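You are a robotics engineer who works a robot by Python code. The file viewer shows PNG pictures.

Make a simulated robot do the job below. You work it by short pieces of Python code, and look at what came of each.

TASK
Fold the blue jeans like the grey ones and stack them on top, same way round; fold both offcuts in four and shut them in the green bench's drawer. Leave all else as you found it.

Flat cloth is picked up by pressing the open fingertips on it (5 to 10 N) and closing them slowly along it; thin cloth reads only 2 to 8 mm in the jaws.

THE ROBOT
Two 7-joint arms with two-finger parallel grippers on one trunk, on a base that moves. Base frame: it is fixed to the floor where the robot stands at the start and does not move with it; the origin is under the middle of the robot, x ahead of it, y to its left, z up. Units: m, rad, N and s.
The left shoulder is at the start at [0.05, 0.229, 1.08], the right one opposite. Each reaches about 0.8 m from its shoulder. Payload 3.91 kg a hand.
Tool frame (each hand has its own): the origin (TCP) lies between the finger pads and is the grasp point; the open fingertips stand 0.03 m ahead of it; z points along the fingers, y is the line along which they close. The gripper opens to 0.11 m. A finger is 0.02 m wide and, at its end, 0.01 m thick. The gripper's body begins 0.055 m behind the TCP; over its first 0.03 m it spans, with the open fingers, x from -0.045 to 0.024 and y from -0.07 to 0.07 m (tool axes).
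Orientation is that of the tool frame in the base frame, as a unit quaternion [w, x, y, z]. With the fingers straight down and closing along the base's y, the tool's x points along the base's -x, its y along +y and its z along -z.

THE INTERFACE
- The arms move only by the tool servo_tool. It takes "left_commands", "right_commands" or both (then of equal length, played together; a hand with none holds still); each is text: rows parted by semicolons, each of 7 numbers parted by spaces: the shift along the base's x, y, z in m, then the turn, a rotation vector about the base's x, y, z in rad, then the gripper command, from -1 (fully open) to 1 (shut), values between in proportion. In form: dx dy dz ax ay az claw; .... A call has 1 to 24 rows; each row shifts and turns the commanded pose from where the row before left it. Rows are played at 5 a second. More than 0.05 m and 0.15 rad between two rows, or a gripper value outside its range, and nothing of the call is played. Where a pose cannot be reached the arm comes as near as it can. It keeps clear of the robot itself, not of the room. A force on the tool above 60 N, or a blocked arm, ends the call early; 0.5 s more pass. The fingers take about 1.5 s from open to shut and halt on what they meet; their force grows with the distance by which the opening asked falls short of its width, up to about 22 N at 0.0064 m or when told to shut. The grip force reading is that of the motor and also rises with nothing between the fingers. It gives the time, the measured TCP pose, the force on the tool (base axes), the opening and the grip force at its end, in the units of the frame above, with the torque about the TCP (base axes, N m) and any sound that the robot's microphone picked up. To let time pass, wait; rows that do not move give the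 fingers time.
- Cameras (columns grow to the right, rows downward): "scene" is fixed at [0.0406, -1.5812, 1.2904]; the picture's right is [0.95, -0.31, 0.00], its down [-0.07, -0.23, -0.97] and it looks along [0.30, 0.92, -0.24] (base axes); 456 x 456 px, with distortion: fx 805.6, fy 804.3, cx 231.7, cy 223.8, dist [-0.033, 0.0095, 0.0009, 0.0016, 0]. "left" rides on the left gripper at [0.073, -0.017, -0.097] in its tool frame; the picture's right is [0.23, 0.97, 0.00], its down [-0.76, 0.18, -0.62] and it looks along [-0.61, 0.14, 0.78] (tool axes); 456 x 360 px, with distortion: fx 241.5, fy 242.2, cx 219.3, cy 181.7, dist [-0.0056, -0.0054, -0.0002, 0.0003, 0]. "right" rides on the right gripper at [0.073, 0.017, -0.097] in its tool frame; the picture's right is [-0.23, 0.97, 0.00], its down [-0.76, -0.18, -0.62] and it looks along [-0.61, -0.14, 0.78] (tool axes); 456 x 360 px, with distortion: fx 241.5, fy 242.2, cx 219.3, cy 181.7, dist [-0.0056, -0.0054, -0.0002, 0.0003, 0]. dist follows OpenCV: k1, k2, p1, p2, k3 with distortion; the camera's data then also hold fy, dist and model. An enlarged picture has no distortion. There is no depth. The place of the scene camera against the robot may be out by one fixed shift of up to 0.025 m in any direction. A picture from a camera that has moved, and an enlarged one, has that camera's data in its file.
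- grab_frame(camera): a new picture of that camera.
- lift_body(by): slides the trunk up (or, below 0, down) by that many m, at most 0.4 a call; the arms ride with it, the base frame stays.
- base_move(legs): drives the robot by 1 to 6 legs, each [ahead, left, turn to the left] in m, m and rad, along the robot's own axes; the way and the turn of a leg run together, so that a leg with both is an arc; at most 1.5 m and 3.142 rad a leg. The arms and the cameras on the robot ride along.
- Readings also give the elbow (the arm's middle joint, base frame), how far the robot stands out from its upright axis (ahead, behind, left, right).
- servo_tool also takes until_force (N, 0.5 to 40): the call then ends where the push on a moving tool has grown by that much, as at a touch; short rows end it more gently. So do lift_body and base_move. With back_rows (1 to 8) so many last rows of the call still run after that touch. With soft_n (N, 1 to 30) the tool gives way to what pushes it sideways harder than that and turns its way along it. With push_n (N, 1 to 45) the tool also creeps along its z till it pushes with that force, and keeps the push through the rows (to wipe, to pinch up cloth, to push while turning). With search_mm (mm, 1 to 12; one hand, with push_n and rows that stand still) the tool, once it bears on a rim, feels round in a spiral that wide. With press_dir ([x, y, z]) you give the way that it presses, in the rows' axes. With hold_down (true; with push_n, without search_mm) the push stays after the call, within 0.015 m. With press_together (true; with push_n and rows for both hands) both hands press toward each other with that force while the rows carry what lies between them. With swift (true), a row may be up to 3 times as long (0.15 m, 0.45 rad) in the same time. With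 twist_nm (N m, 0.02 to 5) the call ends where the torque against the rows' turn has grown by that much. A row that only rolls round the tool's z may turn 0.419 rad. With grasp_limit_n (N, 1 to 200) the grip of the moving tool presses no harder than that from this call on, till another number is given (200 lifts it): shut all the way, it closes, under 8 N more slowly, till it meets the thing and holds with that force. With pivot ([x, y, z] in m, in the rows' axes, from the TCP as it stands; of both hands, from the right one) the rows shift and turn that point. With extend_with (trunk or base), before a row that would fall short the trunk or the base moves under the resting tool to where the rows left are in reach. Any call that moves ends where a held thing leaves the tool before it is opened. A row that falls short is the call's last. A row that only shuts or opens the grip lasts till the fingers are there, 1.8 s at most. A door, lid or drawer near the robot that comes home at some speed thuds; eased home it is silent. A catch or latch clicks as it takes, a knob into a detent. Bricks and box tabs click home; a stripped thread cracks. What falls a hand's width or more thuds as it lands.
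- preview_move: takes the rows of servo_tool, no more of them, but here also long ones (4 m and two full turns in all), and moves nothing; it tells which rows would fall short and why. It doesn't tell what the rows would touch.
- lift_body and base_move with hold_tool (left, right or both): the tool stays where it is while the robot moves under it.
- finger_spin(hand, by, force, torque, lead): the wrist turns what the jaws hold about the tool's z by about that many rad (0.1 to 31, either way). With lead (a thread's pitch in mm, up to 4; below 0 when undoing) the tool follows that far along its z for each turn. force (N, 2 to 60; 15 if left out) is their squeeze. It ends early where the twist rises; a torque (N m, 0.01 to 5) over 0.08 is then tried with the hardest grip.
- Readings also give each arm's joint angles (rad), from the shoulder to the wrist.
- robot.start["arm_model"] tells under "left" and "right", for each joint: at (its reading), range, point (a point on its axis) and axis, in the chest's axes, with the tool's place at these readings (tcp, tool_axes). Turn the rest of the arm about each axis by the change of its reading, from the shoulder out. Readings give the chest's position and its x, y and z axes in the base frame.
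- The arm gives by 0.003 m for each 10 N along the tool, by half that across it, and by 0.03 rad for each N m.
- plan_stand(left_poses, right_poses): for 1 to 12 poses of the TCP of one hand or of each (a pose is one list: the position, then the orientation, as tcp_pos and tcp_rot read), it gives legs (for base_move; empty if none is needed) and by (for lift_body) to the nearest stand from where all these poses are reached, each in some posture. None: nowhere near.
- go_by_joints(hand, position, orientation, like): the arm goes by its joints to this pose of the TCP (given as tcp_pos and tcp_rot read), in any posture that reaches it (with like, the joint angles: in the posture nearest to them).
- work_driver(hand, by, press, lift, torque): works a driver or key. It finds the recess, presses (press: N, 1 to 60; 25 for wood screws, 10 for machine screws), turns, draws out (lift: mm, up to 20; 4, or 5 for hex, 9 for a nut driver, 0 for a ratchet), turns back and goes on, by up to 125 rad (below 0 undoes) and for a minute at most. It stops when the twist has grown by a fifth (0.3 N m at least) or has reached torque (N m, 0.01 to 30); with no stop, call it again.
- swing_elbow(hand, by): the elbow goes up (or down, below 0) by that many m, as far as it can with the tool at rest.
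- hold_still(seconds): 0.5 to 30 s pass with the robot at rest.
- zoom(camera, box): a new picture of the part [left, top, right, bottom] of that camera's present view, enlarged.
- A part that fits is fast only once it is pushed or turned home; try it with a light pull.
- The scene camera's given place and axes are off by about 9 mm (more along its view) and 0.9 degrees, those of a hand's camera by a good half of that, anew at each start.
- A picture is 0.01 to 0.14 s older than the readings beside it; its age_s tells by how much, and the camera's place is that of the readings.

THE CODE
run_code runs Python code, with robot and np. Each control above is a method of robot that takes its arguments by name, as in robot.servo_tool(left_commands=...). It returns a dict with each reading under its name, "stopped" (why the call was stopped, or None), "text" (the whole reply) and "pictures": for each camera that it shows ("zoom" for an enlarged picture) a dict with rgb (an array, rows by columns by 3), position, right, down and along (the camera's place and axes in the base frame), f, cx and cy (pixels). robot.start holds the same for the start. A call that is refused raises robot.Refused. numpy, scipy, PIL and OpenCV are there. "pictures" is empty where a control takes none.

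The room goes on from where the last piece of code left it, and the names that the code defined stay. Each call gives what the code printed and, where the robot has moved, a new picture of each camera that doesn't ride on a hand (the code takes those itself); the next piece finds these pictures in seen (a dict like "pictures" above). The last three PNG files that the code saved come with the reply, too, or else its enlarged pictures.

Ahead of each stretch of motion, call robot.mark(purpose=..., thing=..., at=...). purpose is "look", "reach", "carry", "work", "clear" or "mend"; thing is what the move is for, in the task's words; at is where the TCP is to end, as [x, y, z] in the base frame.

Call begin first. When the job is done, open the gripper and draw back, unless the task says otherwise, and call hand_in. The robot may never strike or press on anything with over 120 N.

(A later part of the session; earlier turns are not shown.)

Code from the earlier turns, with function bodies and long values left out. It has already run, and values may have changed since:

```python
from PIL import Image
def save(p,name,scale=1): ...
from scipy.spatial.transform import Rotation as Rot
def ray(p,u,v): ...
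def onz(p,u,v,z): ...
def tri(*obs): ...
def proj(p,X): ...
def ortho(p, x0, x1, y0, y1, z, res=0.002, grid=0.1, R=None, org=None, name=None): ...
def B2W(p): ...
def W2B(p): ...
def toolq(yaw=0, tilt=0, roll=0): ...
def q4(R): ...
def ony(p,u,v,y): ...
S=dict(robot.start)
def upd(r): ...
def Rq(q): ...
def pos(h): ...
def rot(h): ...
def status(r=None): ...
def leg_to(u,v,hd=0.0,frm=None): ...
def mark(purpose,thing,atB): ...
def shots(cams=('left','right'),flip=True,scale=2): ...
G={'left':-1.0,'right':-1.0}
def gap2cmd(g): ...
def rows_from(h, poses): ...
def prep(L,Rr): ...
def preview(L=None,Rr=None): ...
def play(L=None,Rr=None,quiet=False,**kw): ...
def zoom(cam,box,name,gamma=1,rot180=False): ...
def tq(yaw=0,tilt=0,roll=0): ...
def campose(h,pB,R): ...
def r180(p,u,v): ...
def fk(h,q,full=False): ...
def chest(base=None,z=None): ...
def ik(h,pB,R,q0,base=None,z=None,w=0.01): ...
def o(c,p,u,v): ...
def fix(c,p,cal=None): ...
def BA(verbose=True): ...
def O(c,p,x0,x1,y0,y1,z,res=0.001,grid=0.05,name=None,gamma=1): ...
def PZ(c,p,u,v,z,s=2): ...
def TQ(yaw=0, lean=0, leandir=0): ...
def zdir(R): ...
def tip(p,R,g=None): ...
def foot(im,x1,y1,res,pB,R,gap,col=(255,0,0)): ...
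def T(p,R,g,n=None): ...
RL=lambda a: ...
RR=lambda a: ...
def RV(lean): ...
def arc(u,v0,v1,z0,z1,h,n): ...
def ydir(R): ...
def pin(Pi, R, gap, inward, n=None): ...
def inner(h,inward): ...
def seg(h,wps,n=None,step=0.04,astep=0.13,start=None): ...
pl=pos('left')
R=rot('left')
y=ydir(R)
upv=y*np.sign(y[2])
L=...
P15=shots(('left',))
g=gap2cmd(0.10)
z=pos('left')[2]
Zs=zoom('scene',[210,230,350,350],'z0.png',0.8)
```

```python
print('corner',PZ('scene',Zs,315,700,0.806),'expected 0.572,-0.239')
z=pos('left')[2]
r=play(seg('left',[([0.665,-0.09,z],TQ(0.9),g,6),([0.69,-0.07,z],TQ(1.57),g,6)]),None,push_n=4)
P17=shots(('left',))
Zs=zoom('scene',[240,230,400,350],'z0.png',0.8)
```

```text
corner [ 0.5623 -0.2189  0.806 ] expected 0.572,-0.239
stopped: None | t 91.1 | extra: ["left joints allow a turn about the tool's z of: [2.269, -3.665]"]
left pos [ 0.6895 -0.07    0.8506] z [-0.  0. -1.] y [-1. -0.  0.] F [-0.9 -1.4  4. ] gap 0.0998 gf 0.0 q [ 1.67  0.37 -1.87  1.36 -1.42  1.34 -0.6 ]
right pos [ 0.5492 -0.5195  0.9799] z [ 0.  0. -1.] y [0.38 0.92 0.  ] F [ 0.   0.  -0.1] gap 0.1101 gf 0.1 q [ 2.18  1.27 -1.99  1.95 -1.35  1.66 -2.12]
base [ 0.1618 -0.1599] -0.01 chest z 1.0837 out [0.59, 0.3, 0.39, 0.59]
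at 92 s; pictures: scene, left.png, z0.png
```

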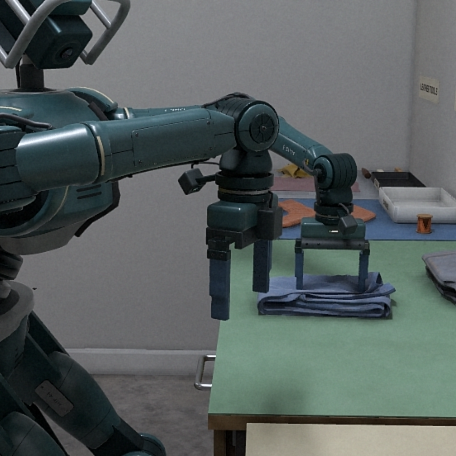

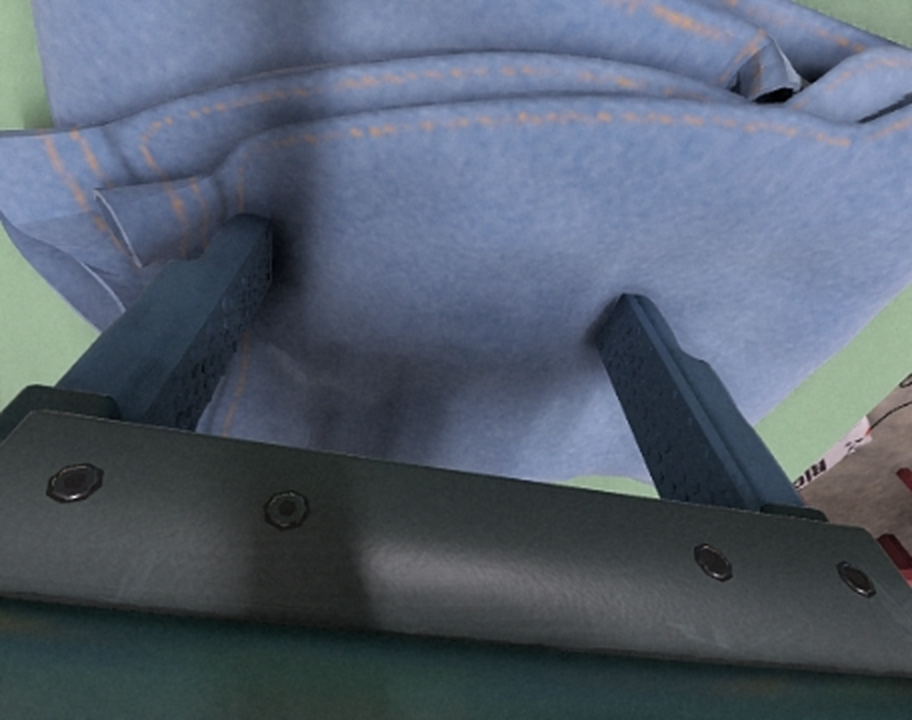

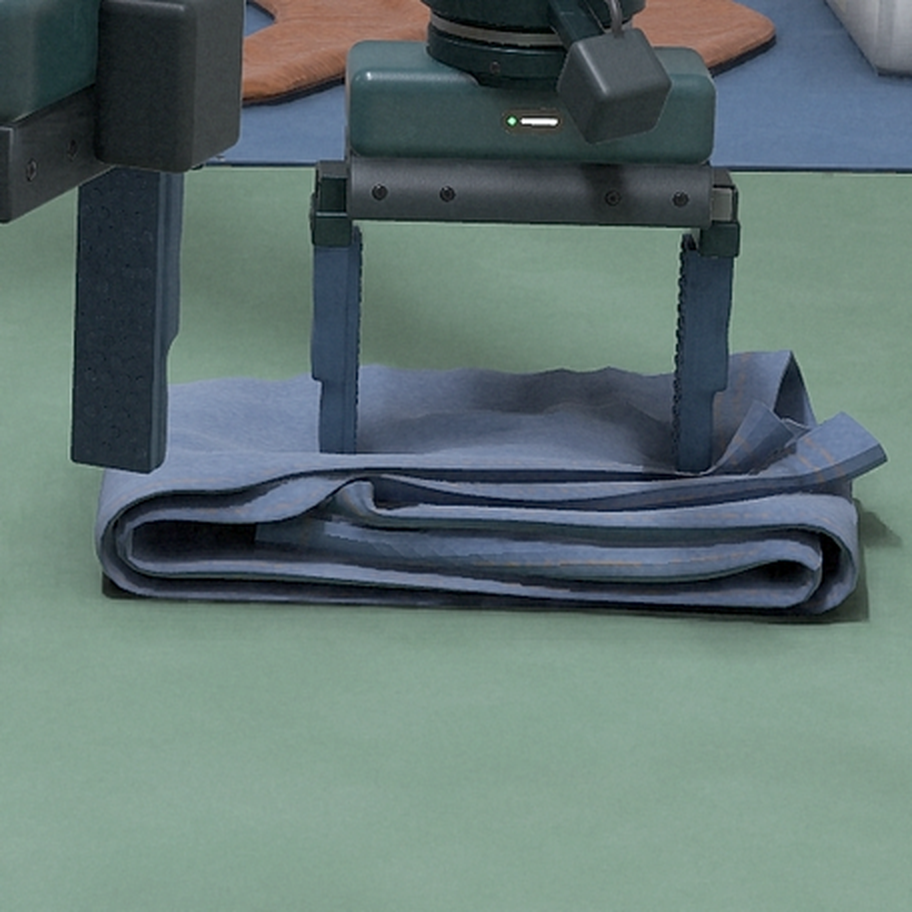

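```python
z=pos('left')[2]
L=seg('left',[([0.70,-0.05,z],TQ(2.35),g,6),([0.71,-0.03,z],TQ(3.14),g,6)])
preview(L,None)
r=play(L,None,push_n=4)
P18=shots(('left',))
Zs=zoom('scene',[260,220,420,340],'z0.png',0.8)
```

```text
every row is in reach
stopped: None | t 97.6 | extra: ["left joints allow a turn about the tool's z of: [3.84, -2.269]"]
left pos [ 0.7107 -0.0299  0.8505] z [ 0.   -0.01 -1.  ] y [-0.   -1.    0.01] F [-0.4 -0.4  3.9] gap 0.0997 gf 0.0 q [ 1.69  0.42 -1.92  1.3  -1.38  1.31  0.84]
right pos [ 0.5494 -0.5195  0.9798] z [ 0.  0. -1.] y [0.38 0.92 0.  ] F [-0.1 -0.3 -0.2] gap 0.1101 gf 0.1 q [ 2.18  1.27 -1.99  1.95 -1.35  1.66 -2.12]
base [ 0.1618 -0.1599] -0.01 chest z 1.0837 out [0.65, 0.3, 0.41, 0.59]
at 98 s; pictures: scene, left.png, z0.png
```

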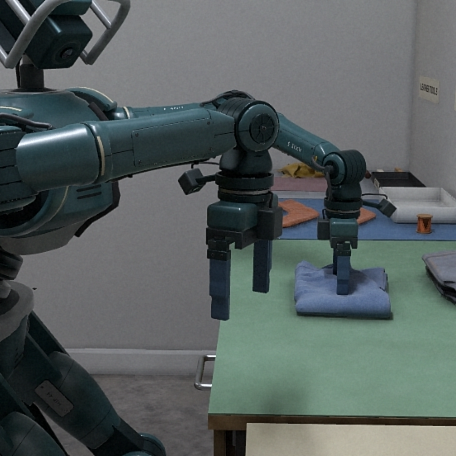

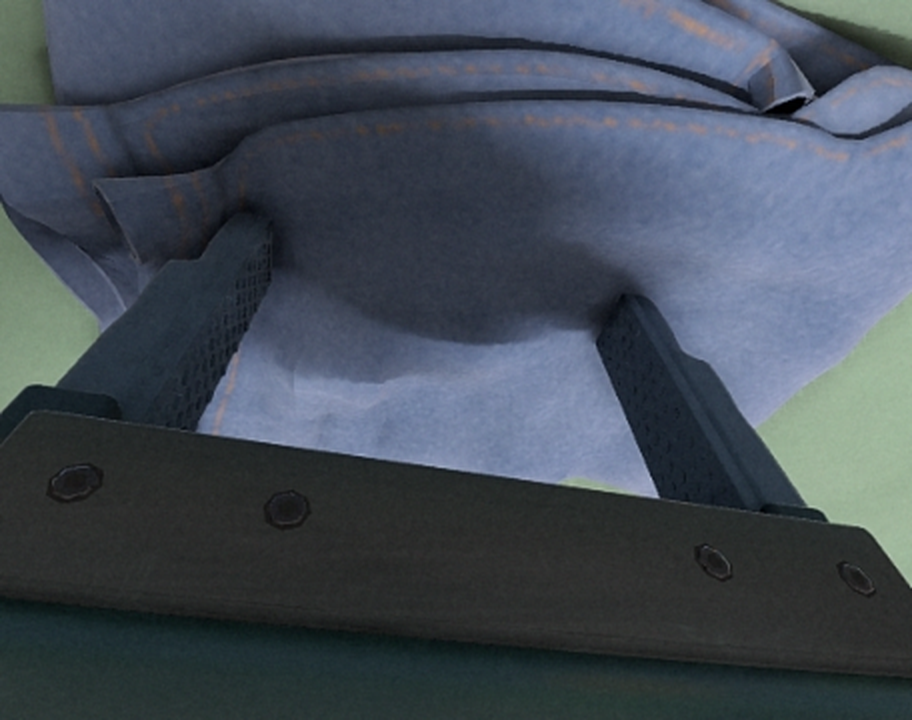

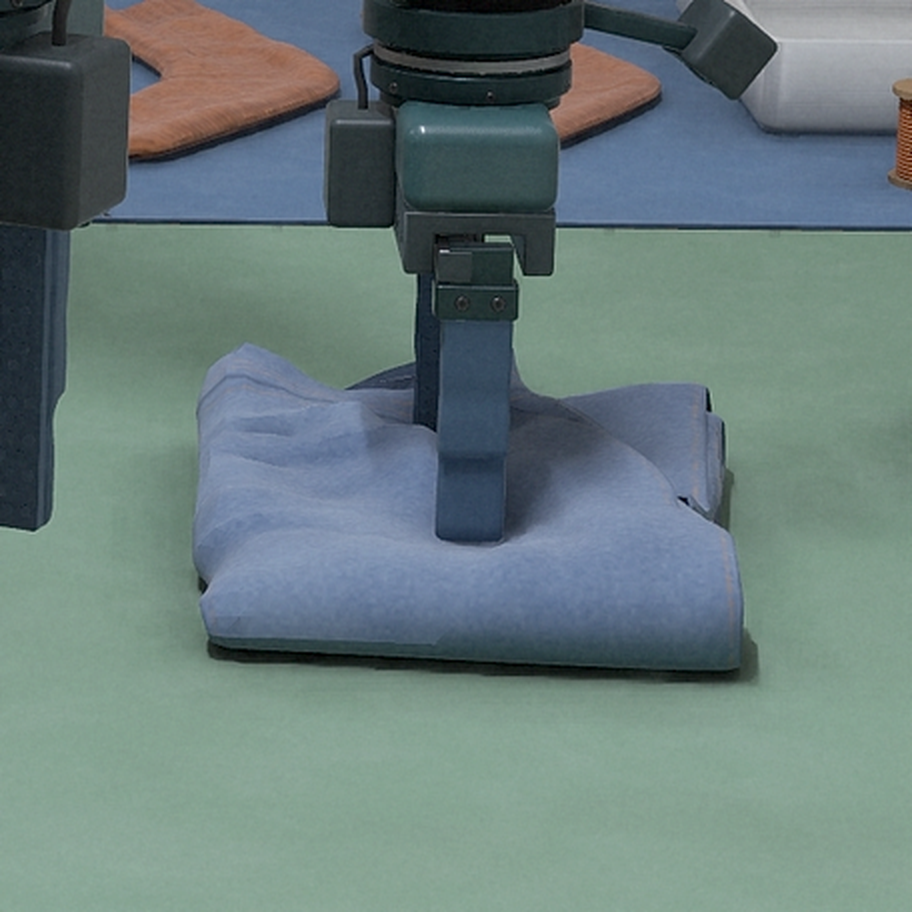

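```python
mark('reach','blue jeans',[0.70,0.075,0.90])
L=seg('left',[(pos('left')+[0,0,0.05],TQ(3.0),None,2),([0.705,0.02,0.93],TQ(1.57),None,10),pin([0.70,0.03,0.885],RV(-0.3),0.07,[0,-1,0],11)])
Rr=seg('right',[(None,None,None,8),pin([0.72,-0.125,0.90],RV(0.3),0.07,[0,1,0],len(L)-8)])
preview(L,Rr)
r=play(L,Rr)
P19=shots()
a=O('left',P19['left'],0.58,0.84,-0.1,0.15,0.83,res=0.0005);b=O('right',P19['right'],0.58,0.84,-0.22,0.03,0.825,res=0.0005)
Image.fromarray(np.hstack([a,b])).save('o2.png')
r=robot.plan_stand(left_poses=[list(B2W(tip([0.965,0.10,0.85],RV(-0.85))))+q4(RV(-0.85))],right_poses=[list(B2W(tip([0.985,-0.062,0.85],RV(0.85))))+q4(RV(0.85))]);print(r['text'])
```

```text
every row is in reach
stopped: None | t 103.3 | extra: ["left joints allow a turn about the tool's z of: [0.349, -5.76]", "right joints allow a turn about the tool's z of: [5.585, -0.698]"]
left pos [0.7001 0.0731 0.9023] z [ 0.   -0.3  -0.95] y [-0.    0.95 -0.3 ] F [-0.1 -0.5  0.4] gap 0.0696 gf 0.0 q [ 1.61  0.82 -1.63  1.41 -1.29  1.37 -2.58]
right pos [ 0.7194 -0.1671  0.9178] z [-0.01  0.3  -0.95] y [0.   0.95 0.3 ] F [-0.2 -0.4  0.5] gap 0.0701 gf 0.0 q [ 1.72  0.21 -1.79  1.11 -1.14  1.25 -2.32]
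base [ 0.1618 -0.1599] -0.01 chest z 1.0843 out [0.61, 0.3, 0.5, 0.34]
legs: None
by: None
at 103 s; pictures: scene, left.png, right.png, o2.png
```

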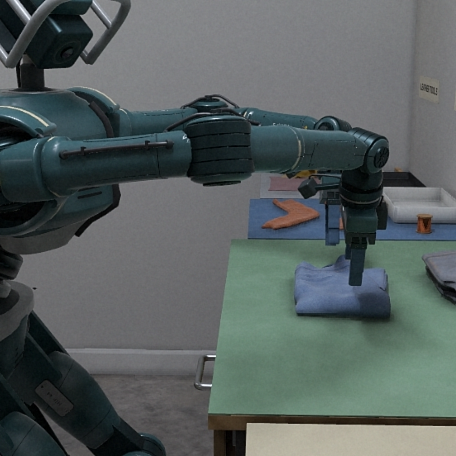

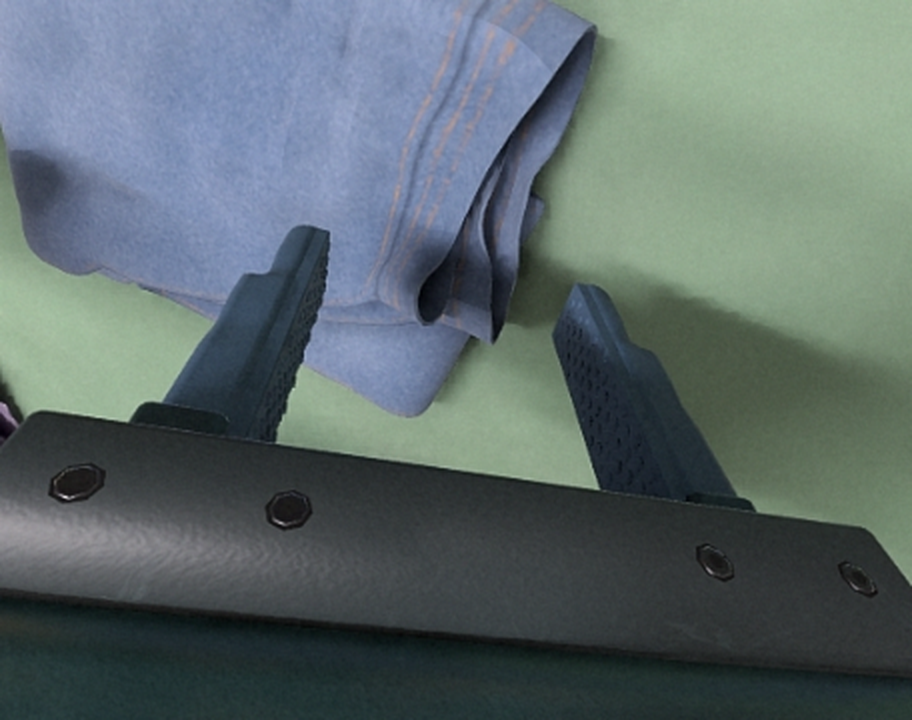

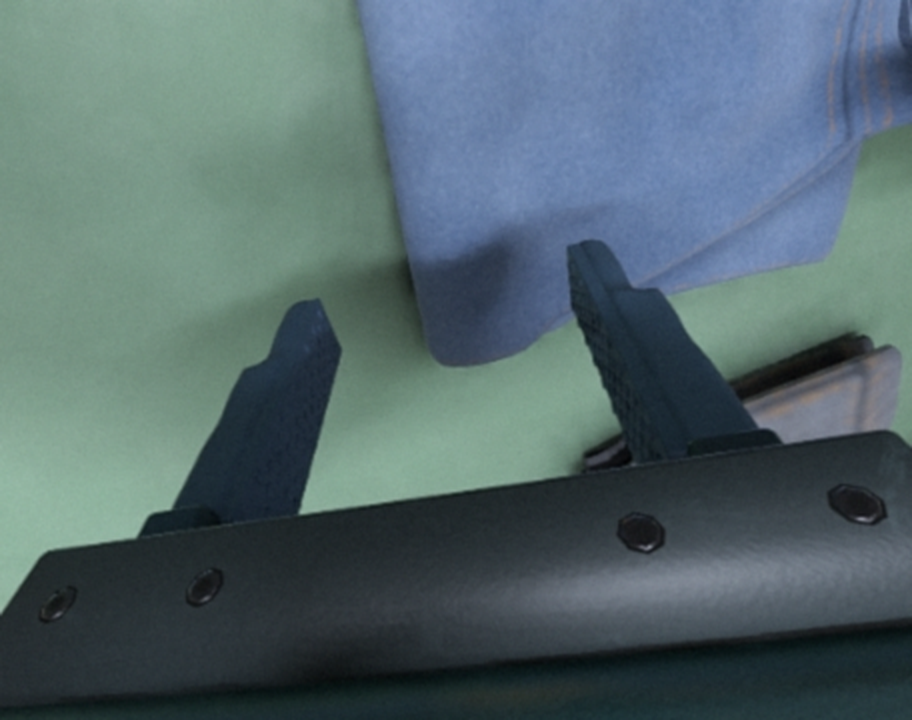

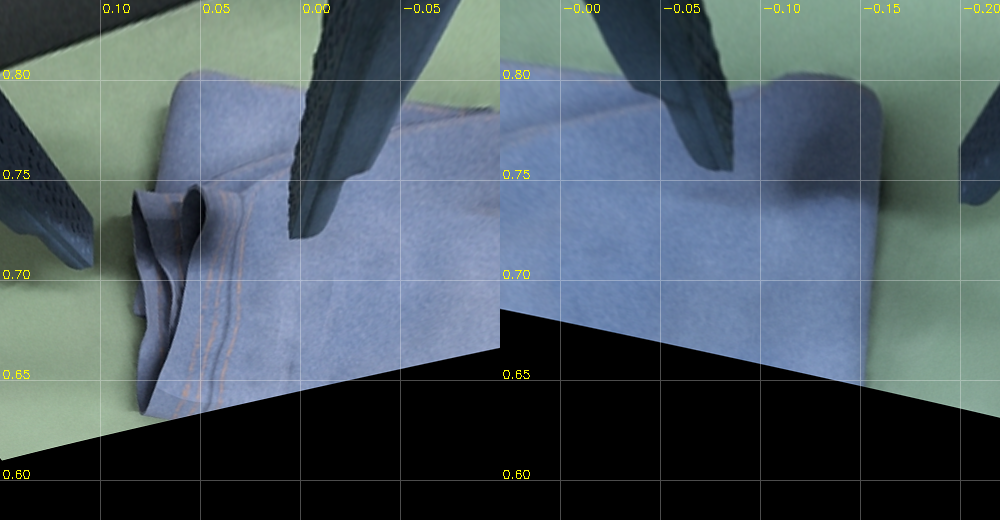

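```python
def PL(p,R): return [float(x) for x in B2W(tip(p,R))]+q4(R)
def RC(lean,fwd): return Rot.from_rotvec(B2W([0,-1,0])*fwd)*RV(lean)
print(zdir(RC(0.85,0.3)))
for du in[-0.12,-0.09,-0.06,-0.03,0]:
  for fwd in[0,0.3]:
    r=robot.plan_stand(left_poses=[PL([0.965+du,0.10,0.85],RC(-0.85,fwd))],right_poses=[PL([0.985+du,-0.062,0.85],RC(0.85,fwd))]);print(du,fwd,r['text'].replace('\n',' '))
for ub in[0.33,0.35,0.37,0.39]:
  for h,p,R in[('left',[0.965,0.10,0.85],RV(-0.85)),('right',[0.985,-0.062,0.85],RV(0.85))]:
    q,e,a,el=ik(h,tip(p,R),R,np.array(S[h+'_joint angles']),base=(ub,-0.08,-0.01));print(ub,h,q.round(2),round(e,4),round(a,3))
```

```text
[ 0.195   0.7513 -0.6305]
-0.12 0 legs: [[0.15, 0.15, 0.0]] by: -0.1
-0.12 0.3 legs: [[0.15, 0.075, 0.0]] by: 0.0
-0.09 0 legs: [[0.15, 0.15, 0.0]] by: -0.1
-0.09 0.3 legs: [[0.15, 0.15, 0.0]] by: -0.1
-0.06 0 legs: [[0.15, 0.15, 0.0]] by: -0.1
-0.06 0.3 legs: [[0.15, 0.15, 0.0]] by: -0.1
-0.03 0 legs: None by: None
-0.03 0.3 legs: [[0.15, 0.15, 0.0]] by: -0.1
0 0 legs: None by: None
0 0.3 legs: None by: None
0.33 left [ 1.15  0.42 -0.64  0.71 -1.56  1.58 -2.98] 0.0077 0.048
0.33 right [ 1.33 -0.02 -0.89  0.32 -1.46  1.33 -2.98] 0.0054 0.027
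0.35 left [ 1.12  0.47 -0.67  0.79 -1.5   1.59 -2.98] 0.0011 0.007
0.35 right [ 1.4   0.11 -1.48  0.53 -0.88  1.19 -2.94] 0.0001 0.0
0.37 left [ 1.24  0.66 -1.18  0.94 -1.05  1.38 -2.98] 0.0001 0.0
0.37 right [ 1.39  0.23 -1.5   0.78 -0.91  1.1  -2.84] 0.0 0.0
0.39 left [ 1.31  0.76 -1.38  1.09 -0.9   1.27 -2.98] 0.0 0.0
0.39 right [ 1.39  0.31 -1.52  0.96 -0.93  1.04 -2.76] 0.0 0.0
at 103 s; pictures: scene
```

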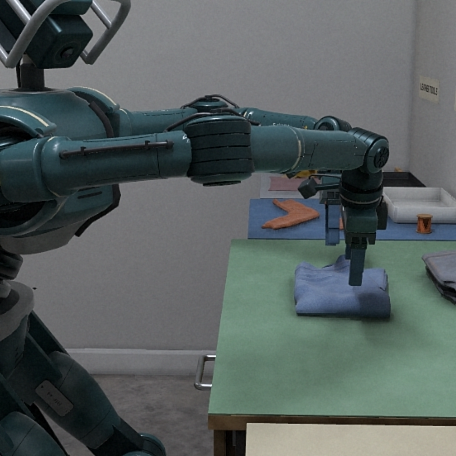

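```python
def RY(h,lean,yaw=0.25): 
    s=1 if h=='left' else -1
    return Rot.from_euler('z',s*yaw)*RV(-s*lean)
INW={'left':[0,-1,0],'right':[0,1,0]}
for ub in[0.34]:
  for h,p in[('left',[0.972,0.085,0.85]),('right',[0.98,-0.06,0.85])]:
    R=RY(h,0.75);q,e,a,el=ik(h,tip(p,R),R,np.array(S[h+'_joint angles']),base=(ub,-0.08,-0.01));print(ub,h,q.round(2),round(e,4),round(a,3))
PiL=np.array([0.720,0.026,0.827]);PiR=np.array([0.726,-0.104,0.827])
L=seg('left',[pin(PiL+[0,0,0.03],RY('left',0.26),0.07,INW['left'],3),pin(PiL,RY('left',0.26),0.07,INW['left'],3)])
Rr=seg('right',[pin(PiR+[0,0,0.03],RY('right',0.26),0.07,INW['right'],3),pin(PiR,RY('right',0.26),0.07,INW['right'],3)])
preview(L,Rr)
mark('reach','blue jeans',[0.71,0.066,0.845])
play(L,Rr,quiet=True)
r=play(seg('left',[(None,None,None,4)]),seg('right',[(None,None,None,4)]),push_n=5)
for h in G: print(inner(h,INW[h]),W2B(S[h+'_ft_torque']))
P20=shots()
```

```text
0.34 left [ 1.38  0.65 -1.44  1.01 -1.04  1.12 -2.71] 0.0 0.0
0.34 right [ 1.47  0.24 -1.62  0.88 -1.03  0.91 -2.49] 0.0 0.0
every row is in reach
stopped: None | t 106.2 | extra: ["left joints allow a turn about the tool's z of: [0.698, -5.585]", "right joints allow a turn about the tool's z of: [5.236, -1.047]"]
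left pos [0.7098 0.0649 0.8428] z [ 0.07 -0.25 -0.97] y [-0.24  0.94 -0.26] F [-0.6  1.2  4.9] gap 0.0698 gf 0.1 q [ 1.52  0.79 -1.69  1.41 -1.41  1.22 -2.3 ]
right pos [ 0.7161 -0.1431  0.8437] z [ 0.07  0.25 -0.97] y [0.24 0.94 0.26] F [ 0.3 -1.3  2.9] gap 0.0698 gf 0.2 q [ 1.64  0.13 -1.9   1.13 -1.27  1.07 -1.99]
base [ 0.1618 -0.1599] -0.01 chest z 1.0845 out [0.6, 0.3, 0.5, 0.32]
[0.7202 0.0247 0.8228] [0.164  0.0171 0.01  ]
[ 0.7264 -0.103   0.8237] [ 0.047   0.0171 -0.01  ]
at 106 s; pictures: scene, left.png, right.png
```

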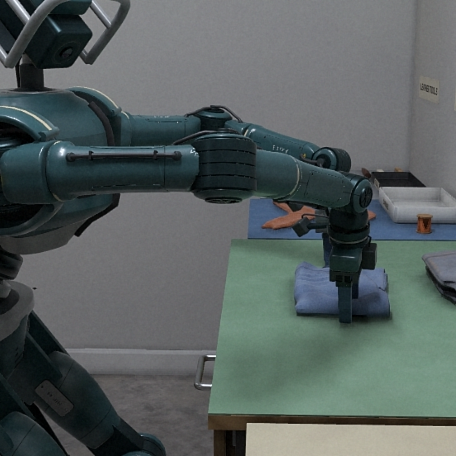

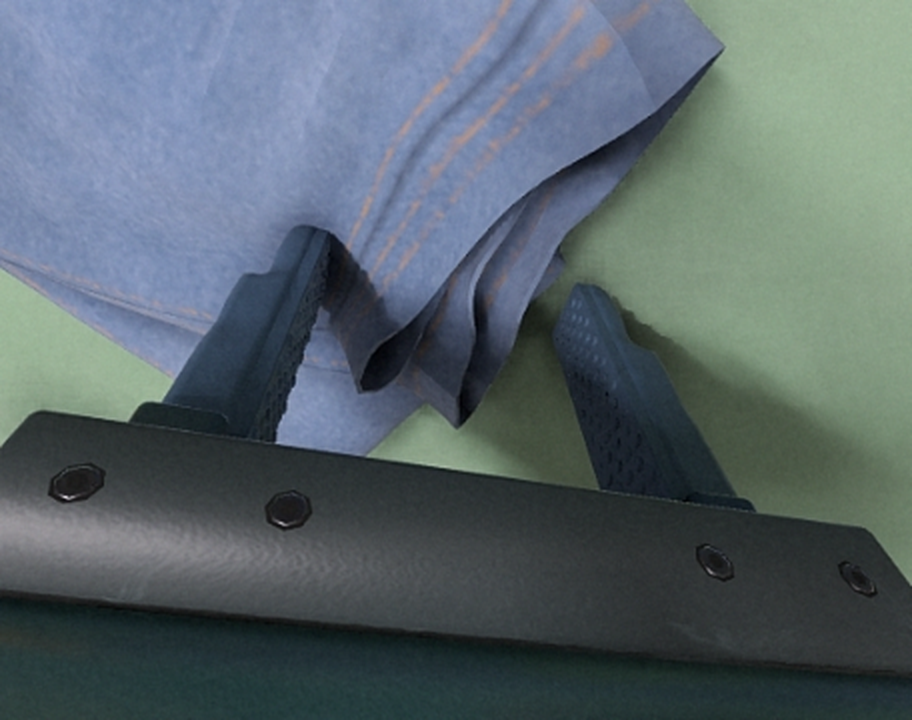

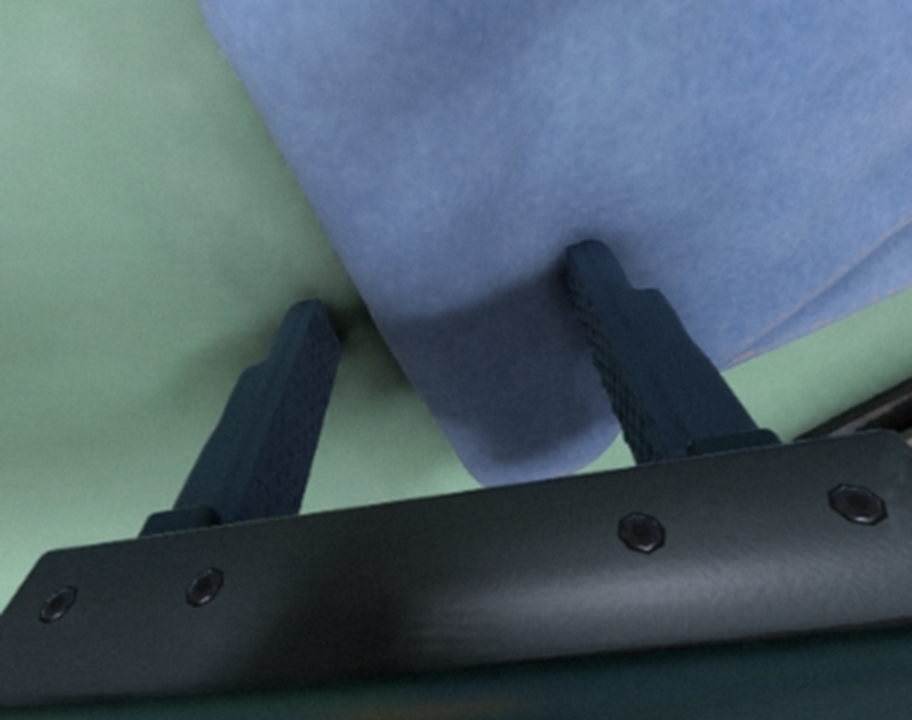

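```python
mark('carry','blue jeans',[0.98,0.02,0.875])
W={}
for h in G:
    Pi=inner(h,INW[h]);Pi[2]=0.8228
    W[h]=seg(h,[pin(Pi,RY(h,np.arcsin(0.02/(gp+0.008))),gp,INW[h],1) for gp in[0.064,0.058,0.052,0.046,0.041,0.036,0.032,0.028,0.024]]+[(None,None,1,1),(None,None,1,1)])
r=play(W['left'],W['right'],push_n=4)
P21=shots()
Zs=zoom('scene',[275,220,415,340],'z0.png',0.8)
```

```text
stopped: None | t 109.2 | extra: ["left joints allow a turn about the tool's z of: [0.349, -6.109]", "right joints allow a turn about the tool's z of: [5.934, -0.873]"]
left pos [0.713  0.0517 0.8392] z [ 0.16 -0.61 -0.77] y [-0.19  0.75 -0.63] F [0.  0.8 4. ] gap 0.0171 gf 22.0 q [ 1.32  0.9  -1.49  1.4  -1.13  0.99 -2.58]
right pos [ 0.7188 -0.1309  0.8425] z [ 0.16  0.61 -0.78] y [0.19 0.75 0.63] F [-0.9 -1.4  3.5] gap 0.0142 gf 20.5 q [ 1.48  0.33 -1.75  1.29 -1.25  0.73 -2.12]
base [ 0.1618 -0.1599] -0.01 chest z 1.0844 out [0.59, 0.3, 0.52, 0.38]
at 109 s; pictures: scene, left.png, right.png, z0.png
```

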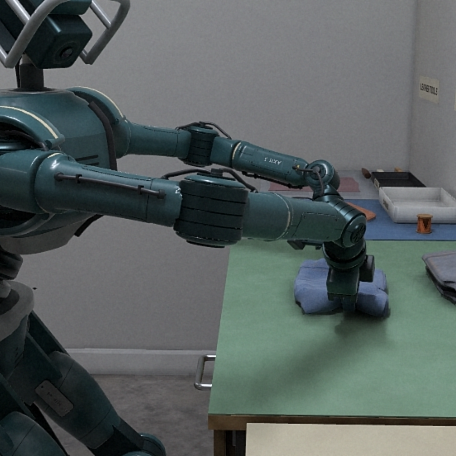

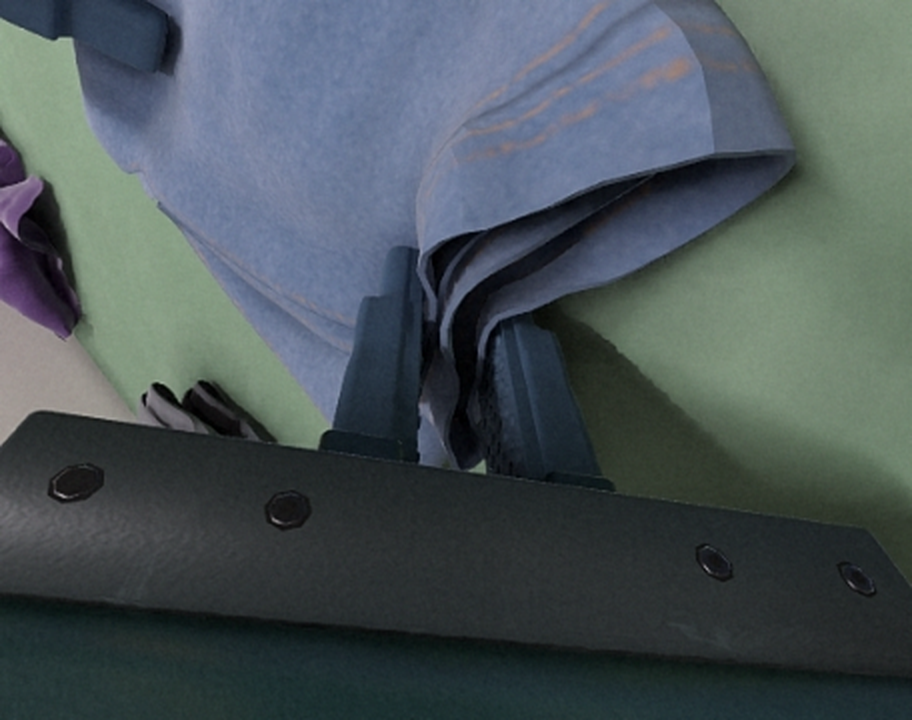

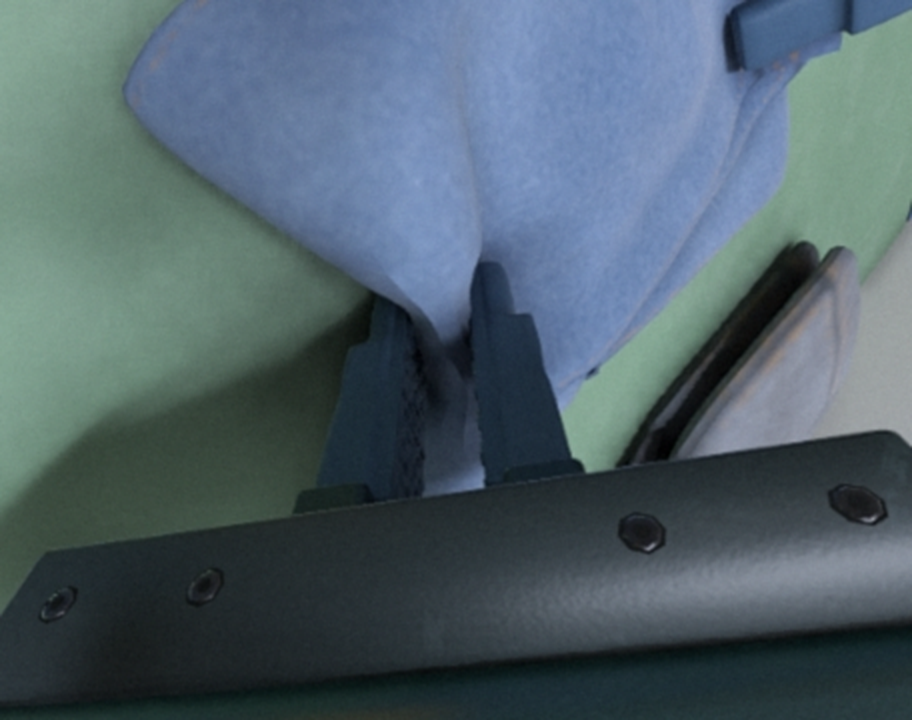

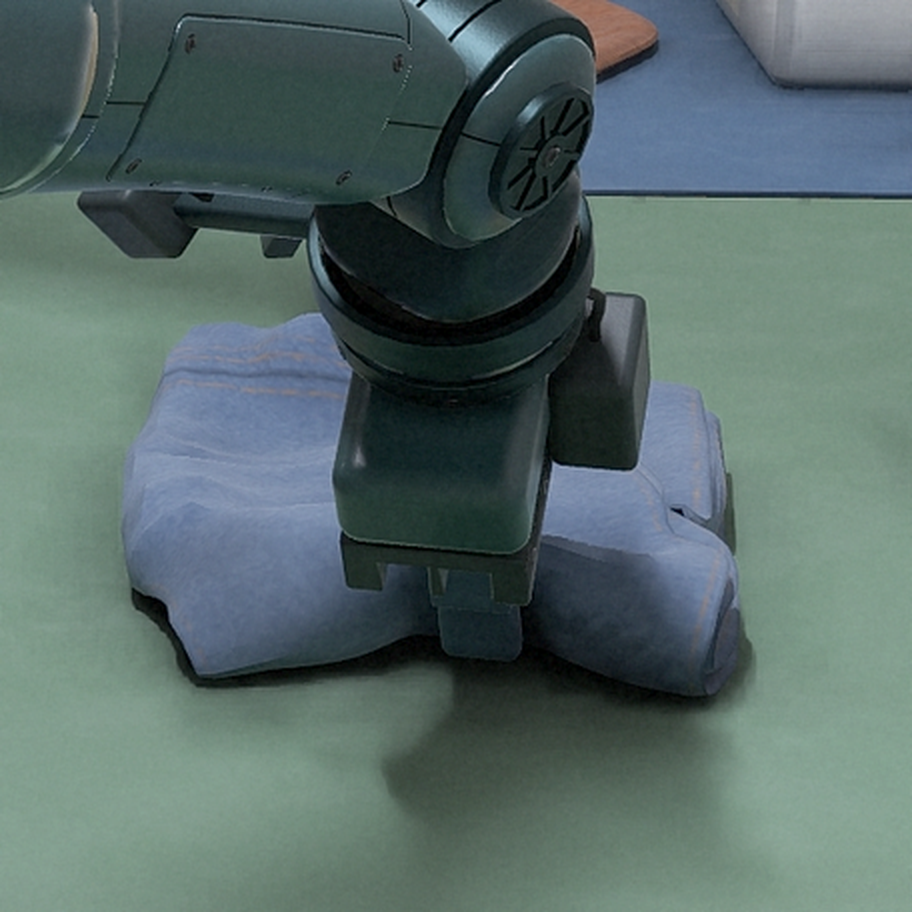

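```python
pl,pr=pos('left'),pos('right')
r=play(seg('left',[(pl+[0,0.003,0.075],RY('left',0.8),1,6)]),seg('right',[(pr+[0,-0.003,0.075],RY('right',0.8),1,6)]))
P22=shots()
Zs=zoom('scene',[275,200,415,340],'z0.png',0.7)
```

```text
stopped: None | t 111.0 | extra: ["left joints allow a turn about the tool's z of: [0.349, -6.109]", "right joints allow a turn about the tool's z of: [6.109, -0.873]"]
left pos [0.7139 0.0547 0.9122] z [ 0.17 -0.69 -0.7 ] y [-0.18  0.68 -0.71] F [ 0.2 -1.1 -1.2] gap 0.0162 gf 21.8 q [ 1.37  0.95 -1.4   1.44 -1.04  1.08 -2.57]
right pos [ 0.7188 -0.134   0.9156] z [ 0.17  0.69 -0.71] y [0.18 0.68 0.71] F [-0.5  0.4 -1.3] gap 0.0139 gf 19.9 q [ 1.55  0.41 -1.65  1.38 -1.2   0.76 -2.1 ]
base [ 0.1618 -0.1599] -0.01 chest z 1.0843 out [0.59, 0.3, 0.53, 0.4]
at 112 s; pictures: scene, left.png, right.png, z0.png
```

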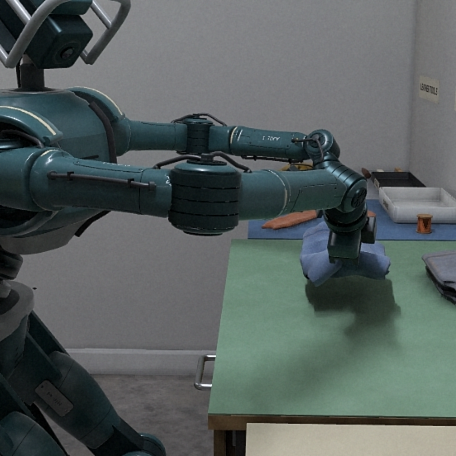

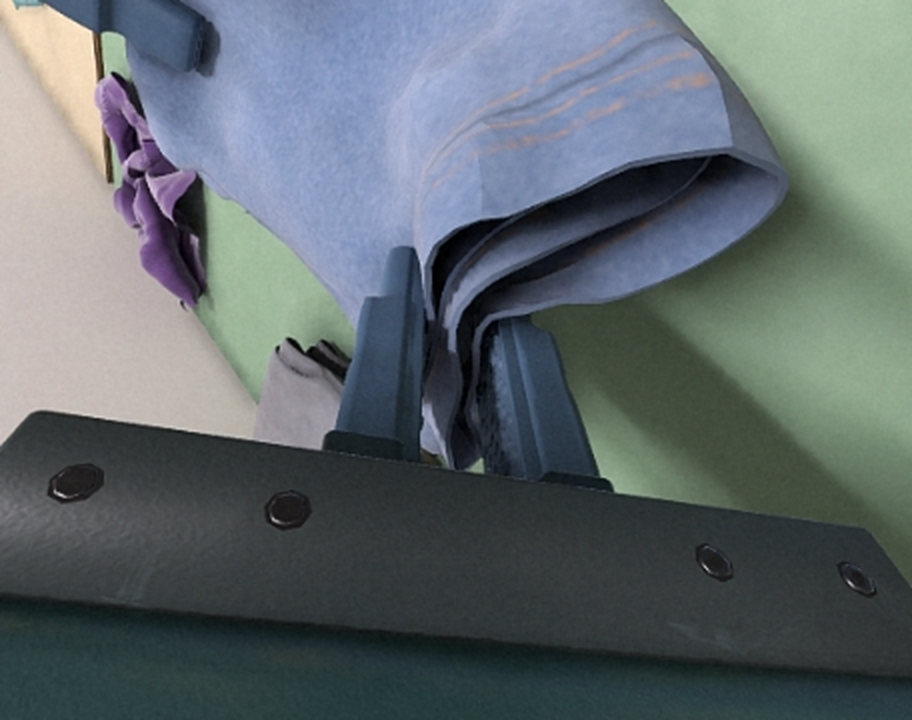

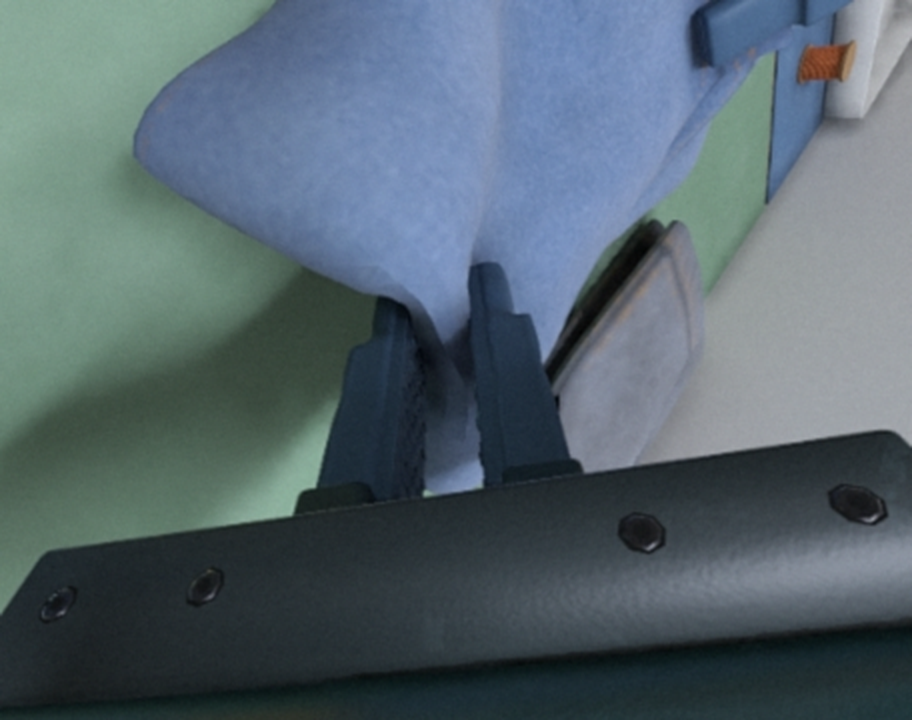

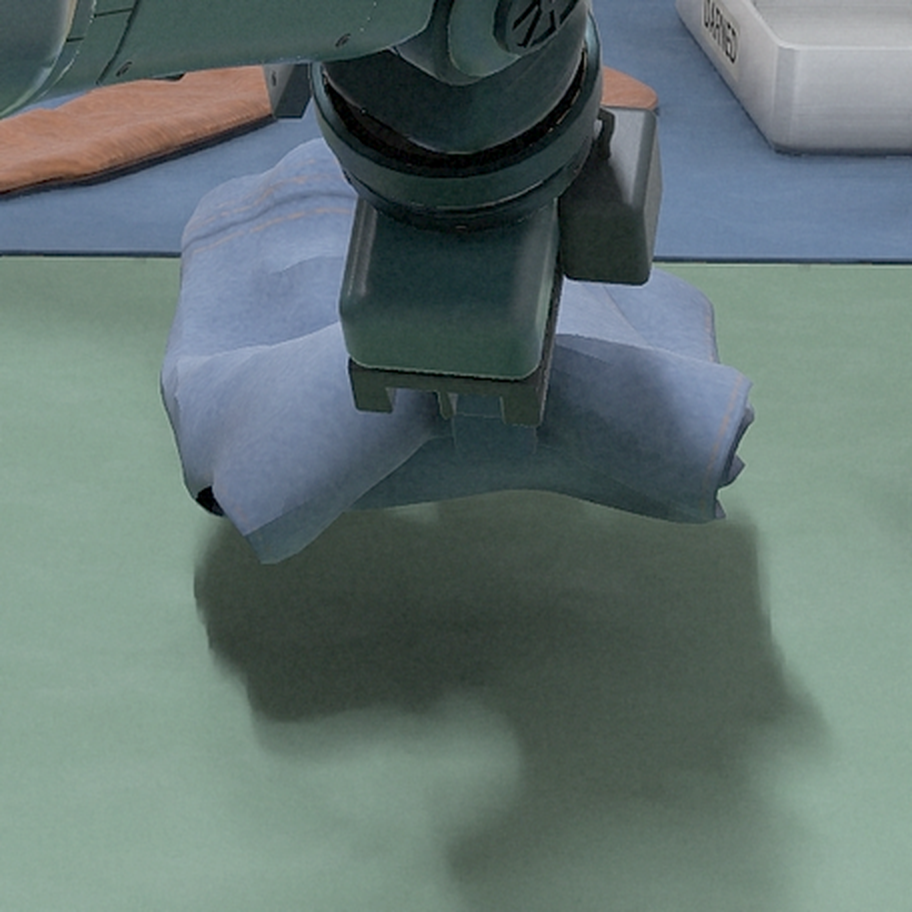

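```python
GL,GR=pl.copy(),pr.copy()
Rz=lambda a:Rot.from_euler('z',a)
r=play(seg('left',[(pl+[0.05,0.003,0.11],Rz(0.06)*RY('left',0.8),1,4)]),seg('right',[(pr+[0.058,-0.003,0.11],Rz(0.06)*RY('right',0.8),1,4)]))
r=upd(robot.base_move(legs=[leg_to(0.345,-0.103,-0.01)]));status(r)
P23=shots()
```

```text
stopped: None | t 116.4 | extra: ["left joints allow a turn about the tool's z of: [0.524, -6.109]", "right joints allow a turn about the tool's z of: [5.934, -0.524]"]
left pos [0.7627 0.0549 0.9495] z [ 0.22 -0.68 -0.7 ] y [-0.21  0.66 -0.72] F [-0.  -0.8 -0.9] gap 0.0162 gf 21.8 q [ 1.45  0.83 -1.37  1.24 -1.05  1.14 -2.55]
right pos [ 0.7766 -0.1342  0.9521] z [ 0.14  0.71 -0.69] y [0.13 0.68 0.72] F [-1.   0.3 -0.8] gap 0.0138 gf 19.7 q [ 1.54  0.26 -1.52  0.99 -1.06  0.99 -2.4 ]
base [ 0.1618 -0.1599] -0.01 chest z 1.0843 out [0.65, 0.3, 0.51, 0.35]
stopped: stopped in leg 1: the robot was blocked (trunk on something outside, ahead, 0.68 m up); the commanded pose is now the measured one | t 123.9 | extra: ['the trunk leant on something, up to 29 N', 'stops so far: 1', 'stopped in leg 1: the robot was blocked (trunk on something outside, ahead, 0.68 m up); the commanded pose is now the measured one']
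left pos [0.925  0.104  0.9488] z [ 0.22 -0.68 -0.7 ] y [-0.21  0.66 -0.72] F [-0.  -0.9 -1.3] gap 0.0162 gf 22.0 q [ 1.45  0.83 -1.37  1.24 -1.05  1.14 -2.55]
right pos [ 0.9389 -0.0851  0.9517] z [ 0.14  0.71 -0.7 ] y [0.13 0.68 0.72] F [-1.1  1.2 -1. ] gap 0.0138 gf 19.9 q [ 1.54  0.26 -1.52  0.99 -1.06  0.99 -2.4 ]
base [ 0.3222 -0.1074] -0.007 chest z 1.0845 out [0.65, 0.3, 0.51, 0.35]
at 124 s; pictures: scene, left.png, right.png
```

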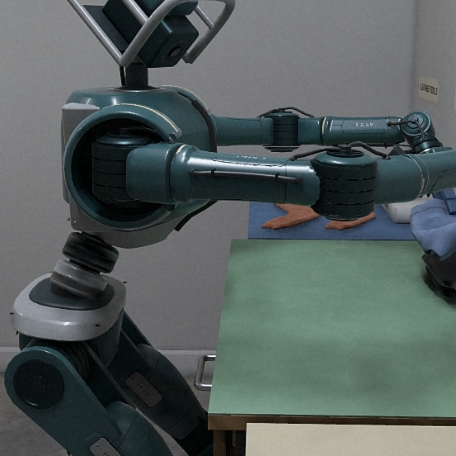

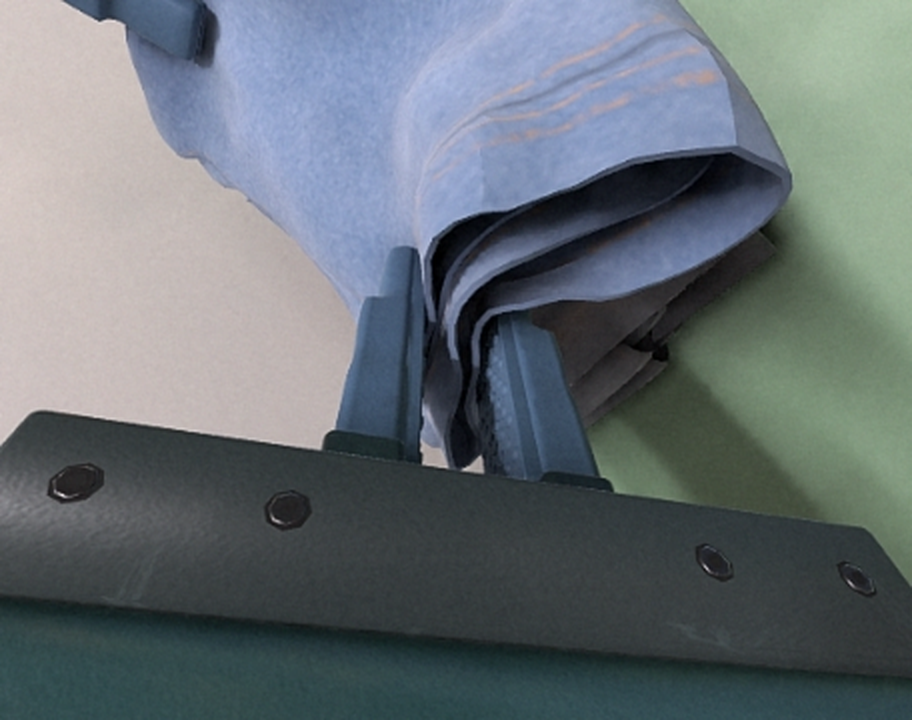

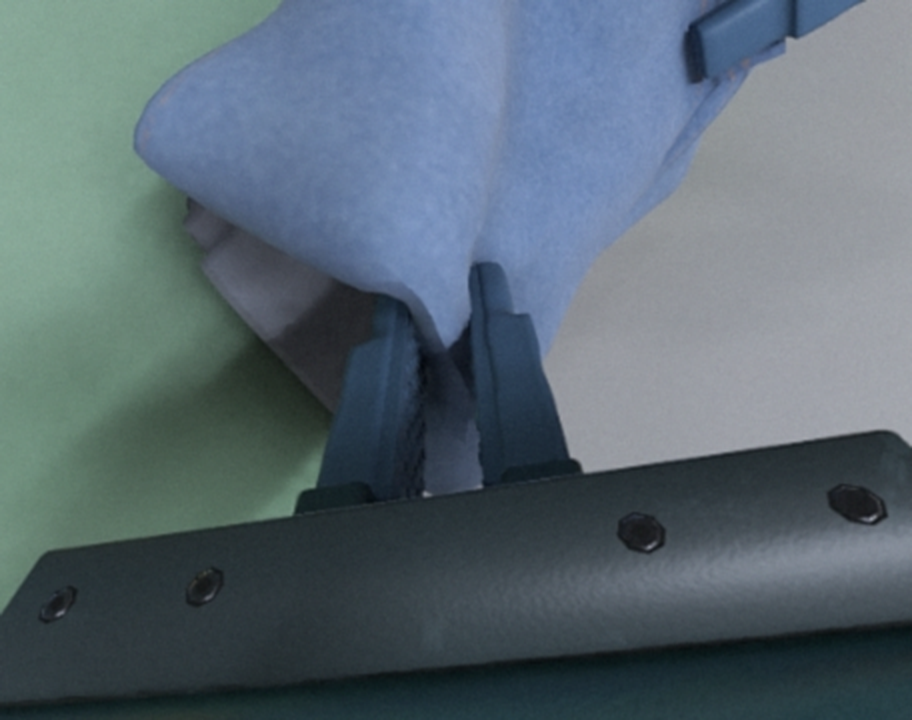

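```python
print('grey tip',PZ('right',P23['right'],185,226,0.836),'(0.908,-0.095) fold start',PZ('right',P23['right'],203,266,0.837),'(0.923,-0.099)',PZ('right',P23['right'],330,412,0.835))
print('grey low waist',PZ('left',P23['left'],776,250,0.816),'hemfold',PZ('left',P23['left'],655,358,0.832))
tl=GL+[0.243,0.06,0.046];tr=GR+[0.255,0.054,0.046];print(tl,tr)
L=seg('left',[(tl+[0,0,0.04],None,1,3),(tl,Rz(0.06)*RY('left',0.75),1,4)]);Rr=seg('right',[(tr+[0,0,0.04],None,1,3),(tr,Rz(0.06)*RY('right',0.75),1,4)])
preview(L,Rr)
Zs=zoom('scene',[180,330,250,440],'z0.png',0.7)
```

```text
grey tip [ 0.9153 -0.0939  0.836 ] (0.908,-0.095) fold start [ 0.9299 -0.0983  0.837 ] (0.923,-0.099) [ 1.0277 -0.0968  0.835 ]
grey low waist [0.8936 0.1326 0.816 ] hemfold [0.9494 0.1371 0.832 ]
[0.956  0.1117 0.8852] [ 0.9738 -0.0769  0.8885]
every row is in reach
at 125 s; pictures: scene, z0.png
```

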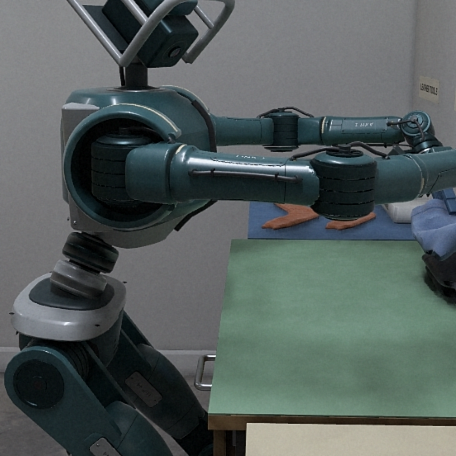

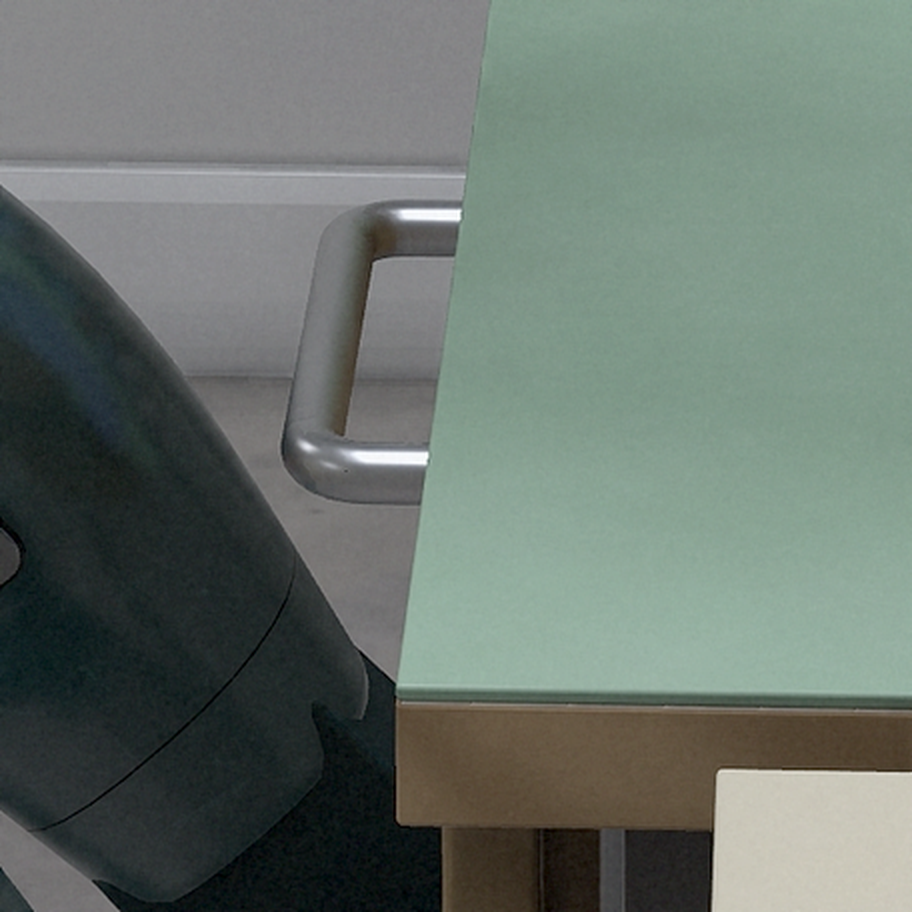

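```python
tl=GL+[0.248,0.06,0.046];tr=GR+[0.260,0.054,0.046]
L=seg('left',[(tl+[0.003,0,0.045],None,1,3),(tl,Rz(0.06)*RY('left',0.8),1,6)]);Rr=seg('right',[(tr+[0.003,0,0.045],None,1,3),(tr,Rz(0.06)*RY('right',0.8),1,6)])
preview(L,Rr)
r=play(L,Rr)
P24=shots()
Zs=zoom('scene',[386,215,456,315],'z0.png',0.7)
```

```text
every row is in reach
stopped: None | t 127.1 | extra: ["left joints allow a turn about the tool's z of: [0.175, -6.109]", "right joints allow a turn about the tool's z of: [5.934, -0.349]", 'stops so far: 1']
left pos [0.961  0.1116 0.8859] z [ 0.22 -0.69 -0.69] y [-0.21  0.66 -0.72] F [0.1 0.7 1. ] gap 0.0162 gf 21.7 q [ 1.34  0.68 -1.34  0.94 -1.03  1.15 -2.76]
right pos [ 0.9781 -0.0776  0.8892] z [ 0.14  0.7  -0.7 ] y [0.13 0.68 0.72] F [-0.8 -1.1  1.1] gap 0.0138 gf 19.2 q [ 1.44  0.03 -1.46  0.53 -1.03  1.05 -2.68]
base [ 0.3226 -0.1077] -0.007 chest z 1.0845 out [0.69, 0.3, 0.47, 0.3]
at 128 s; pictures: scene, left.png, right.png, z0.png
```

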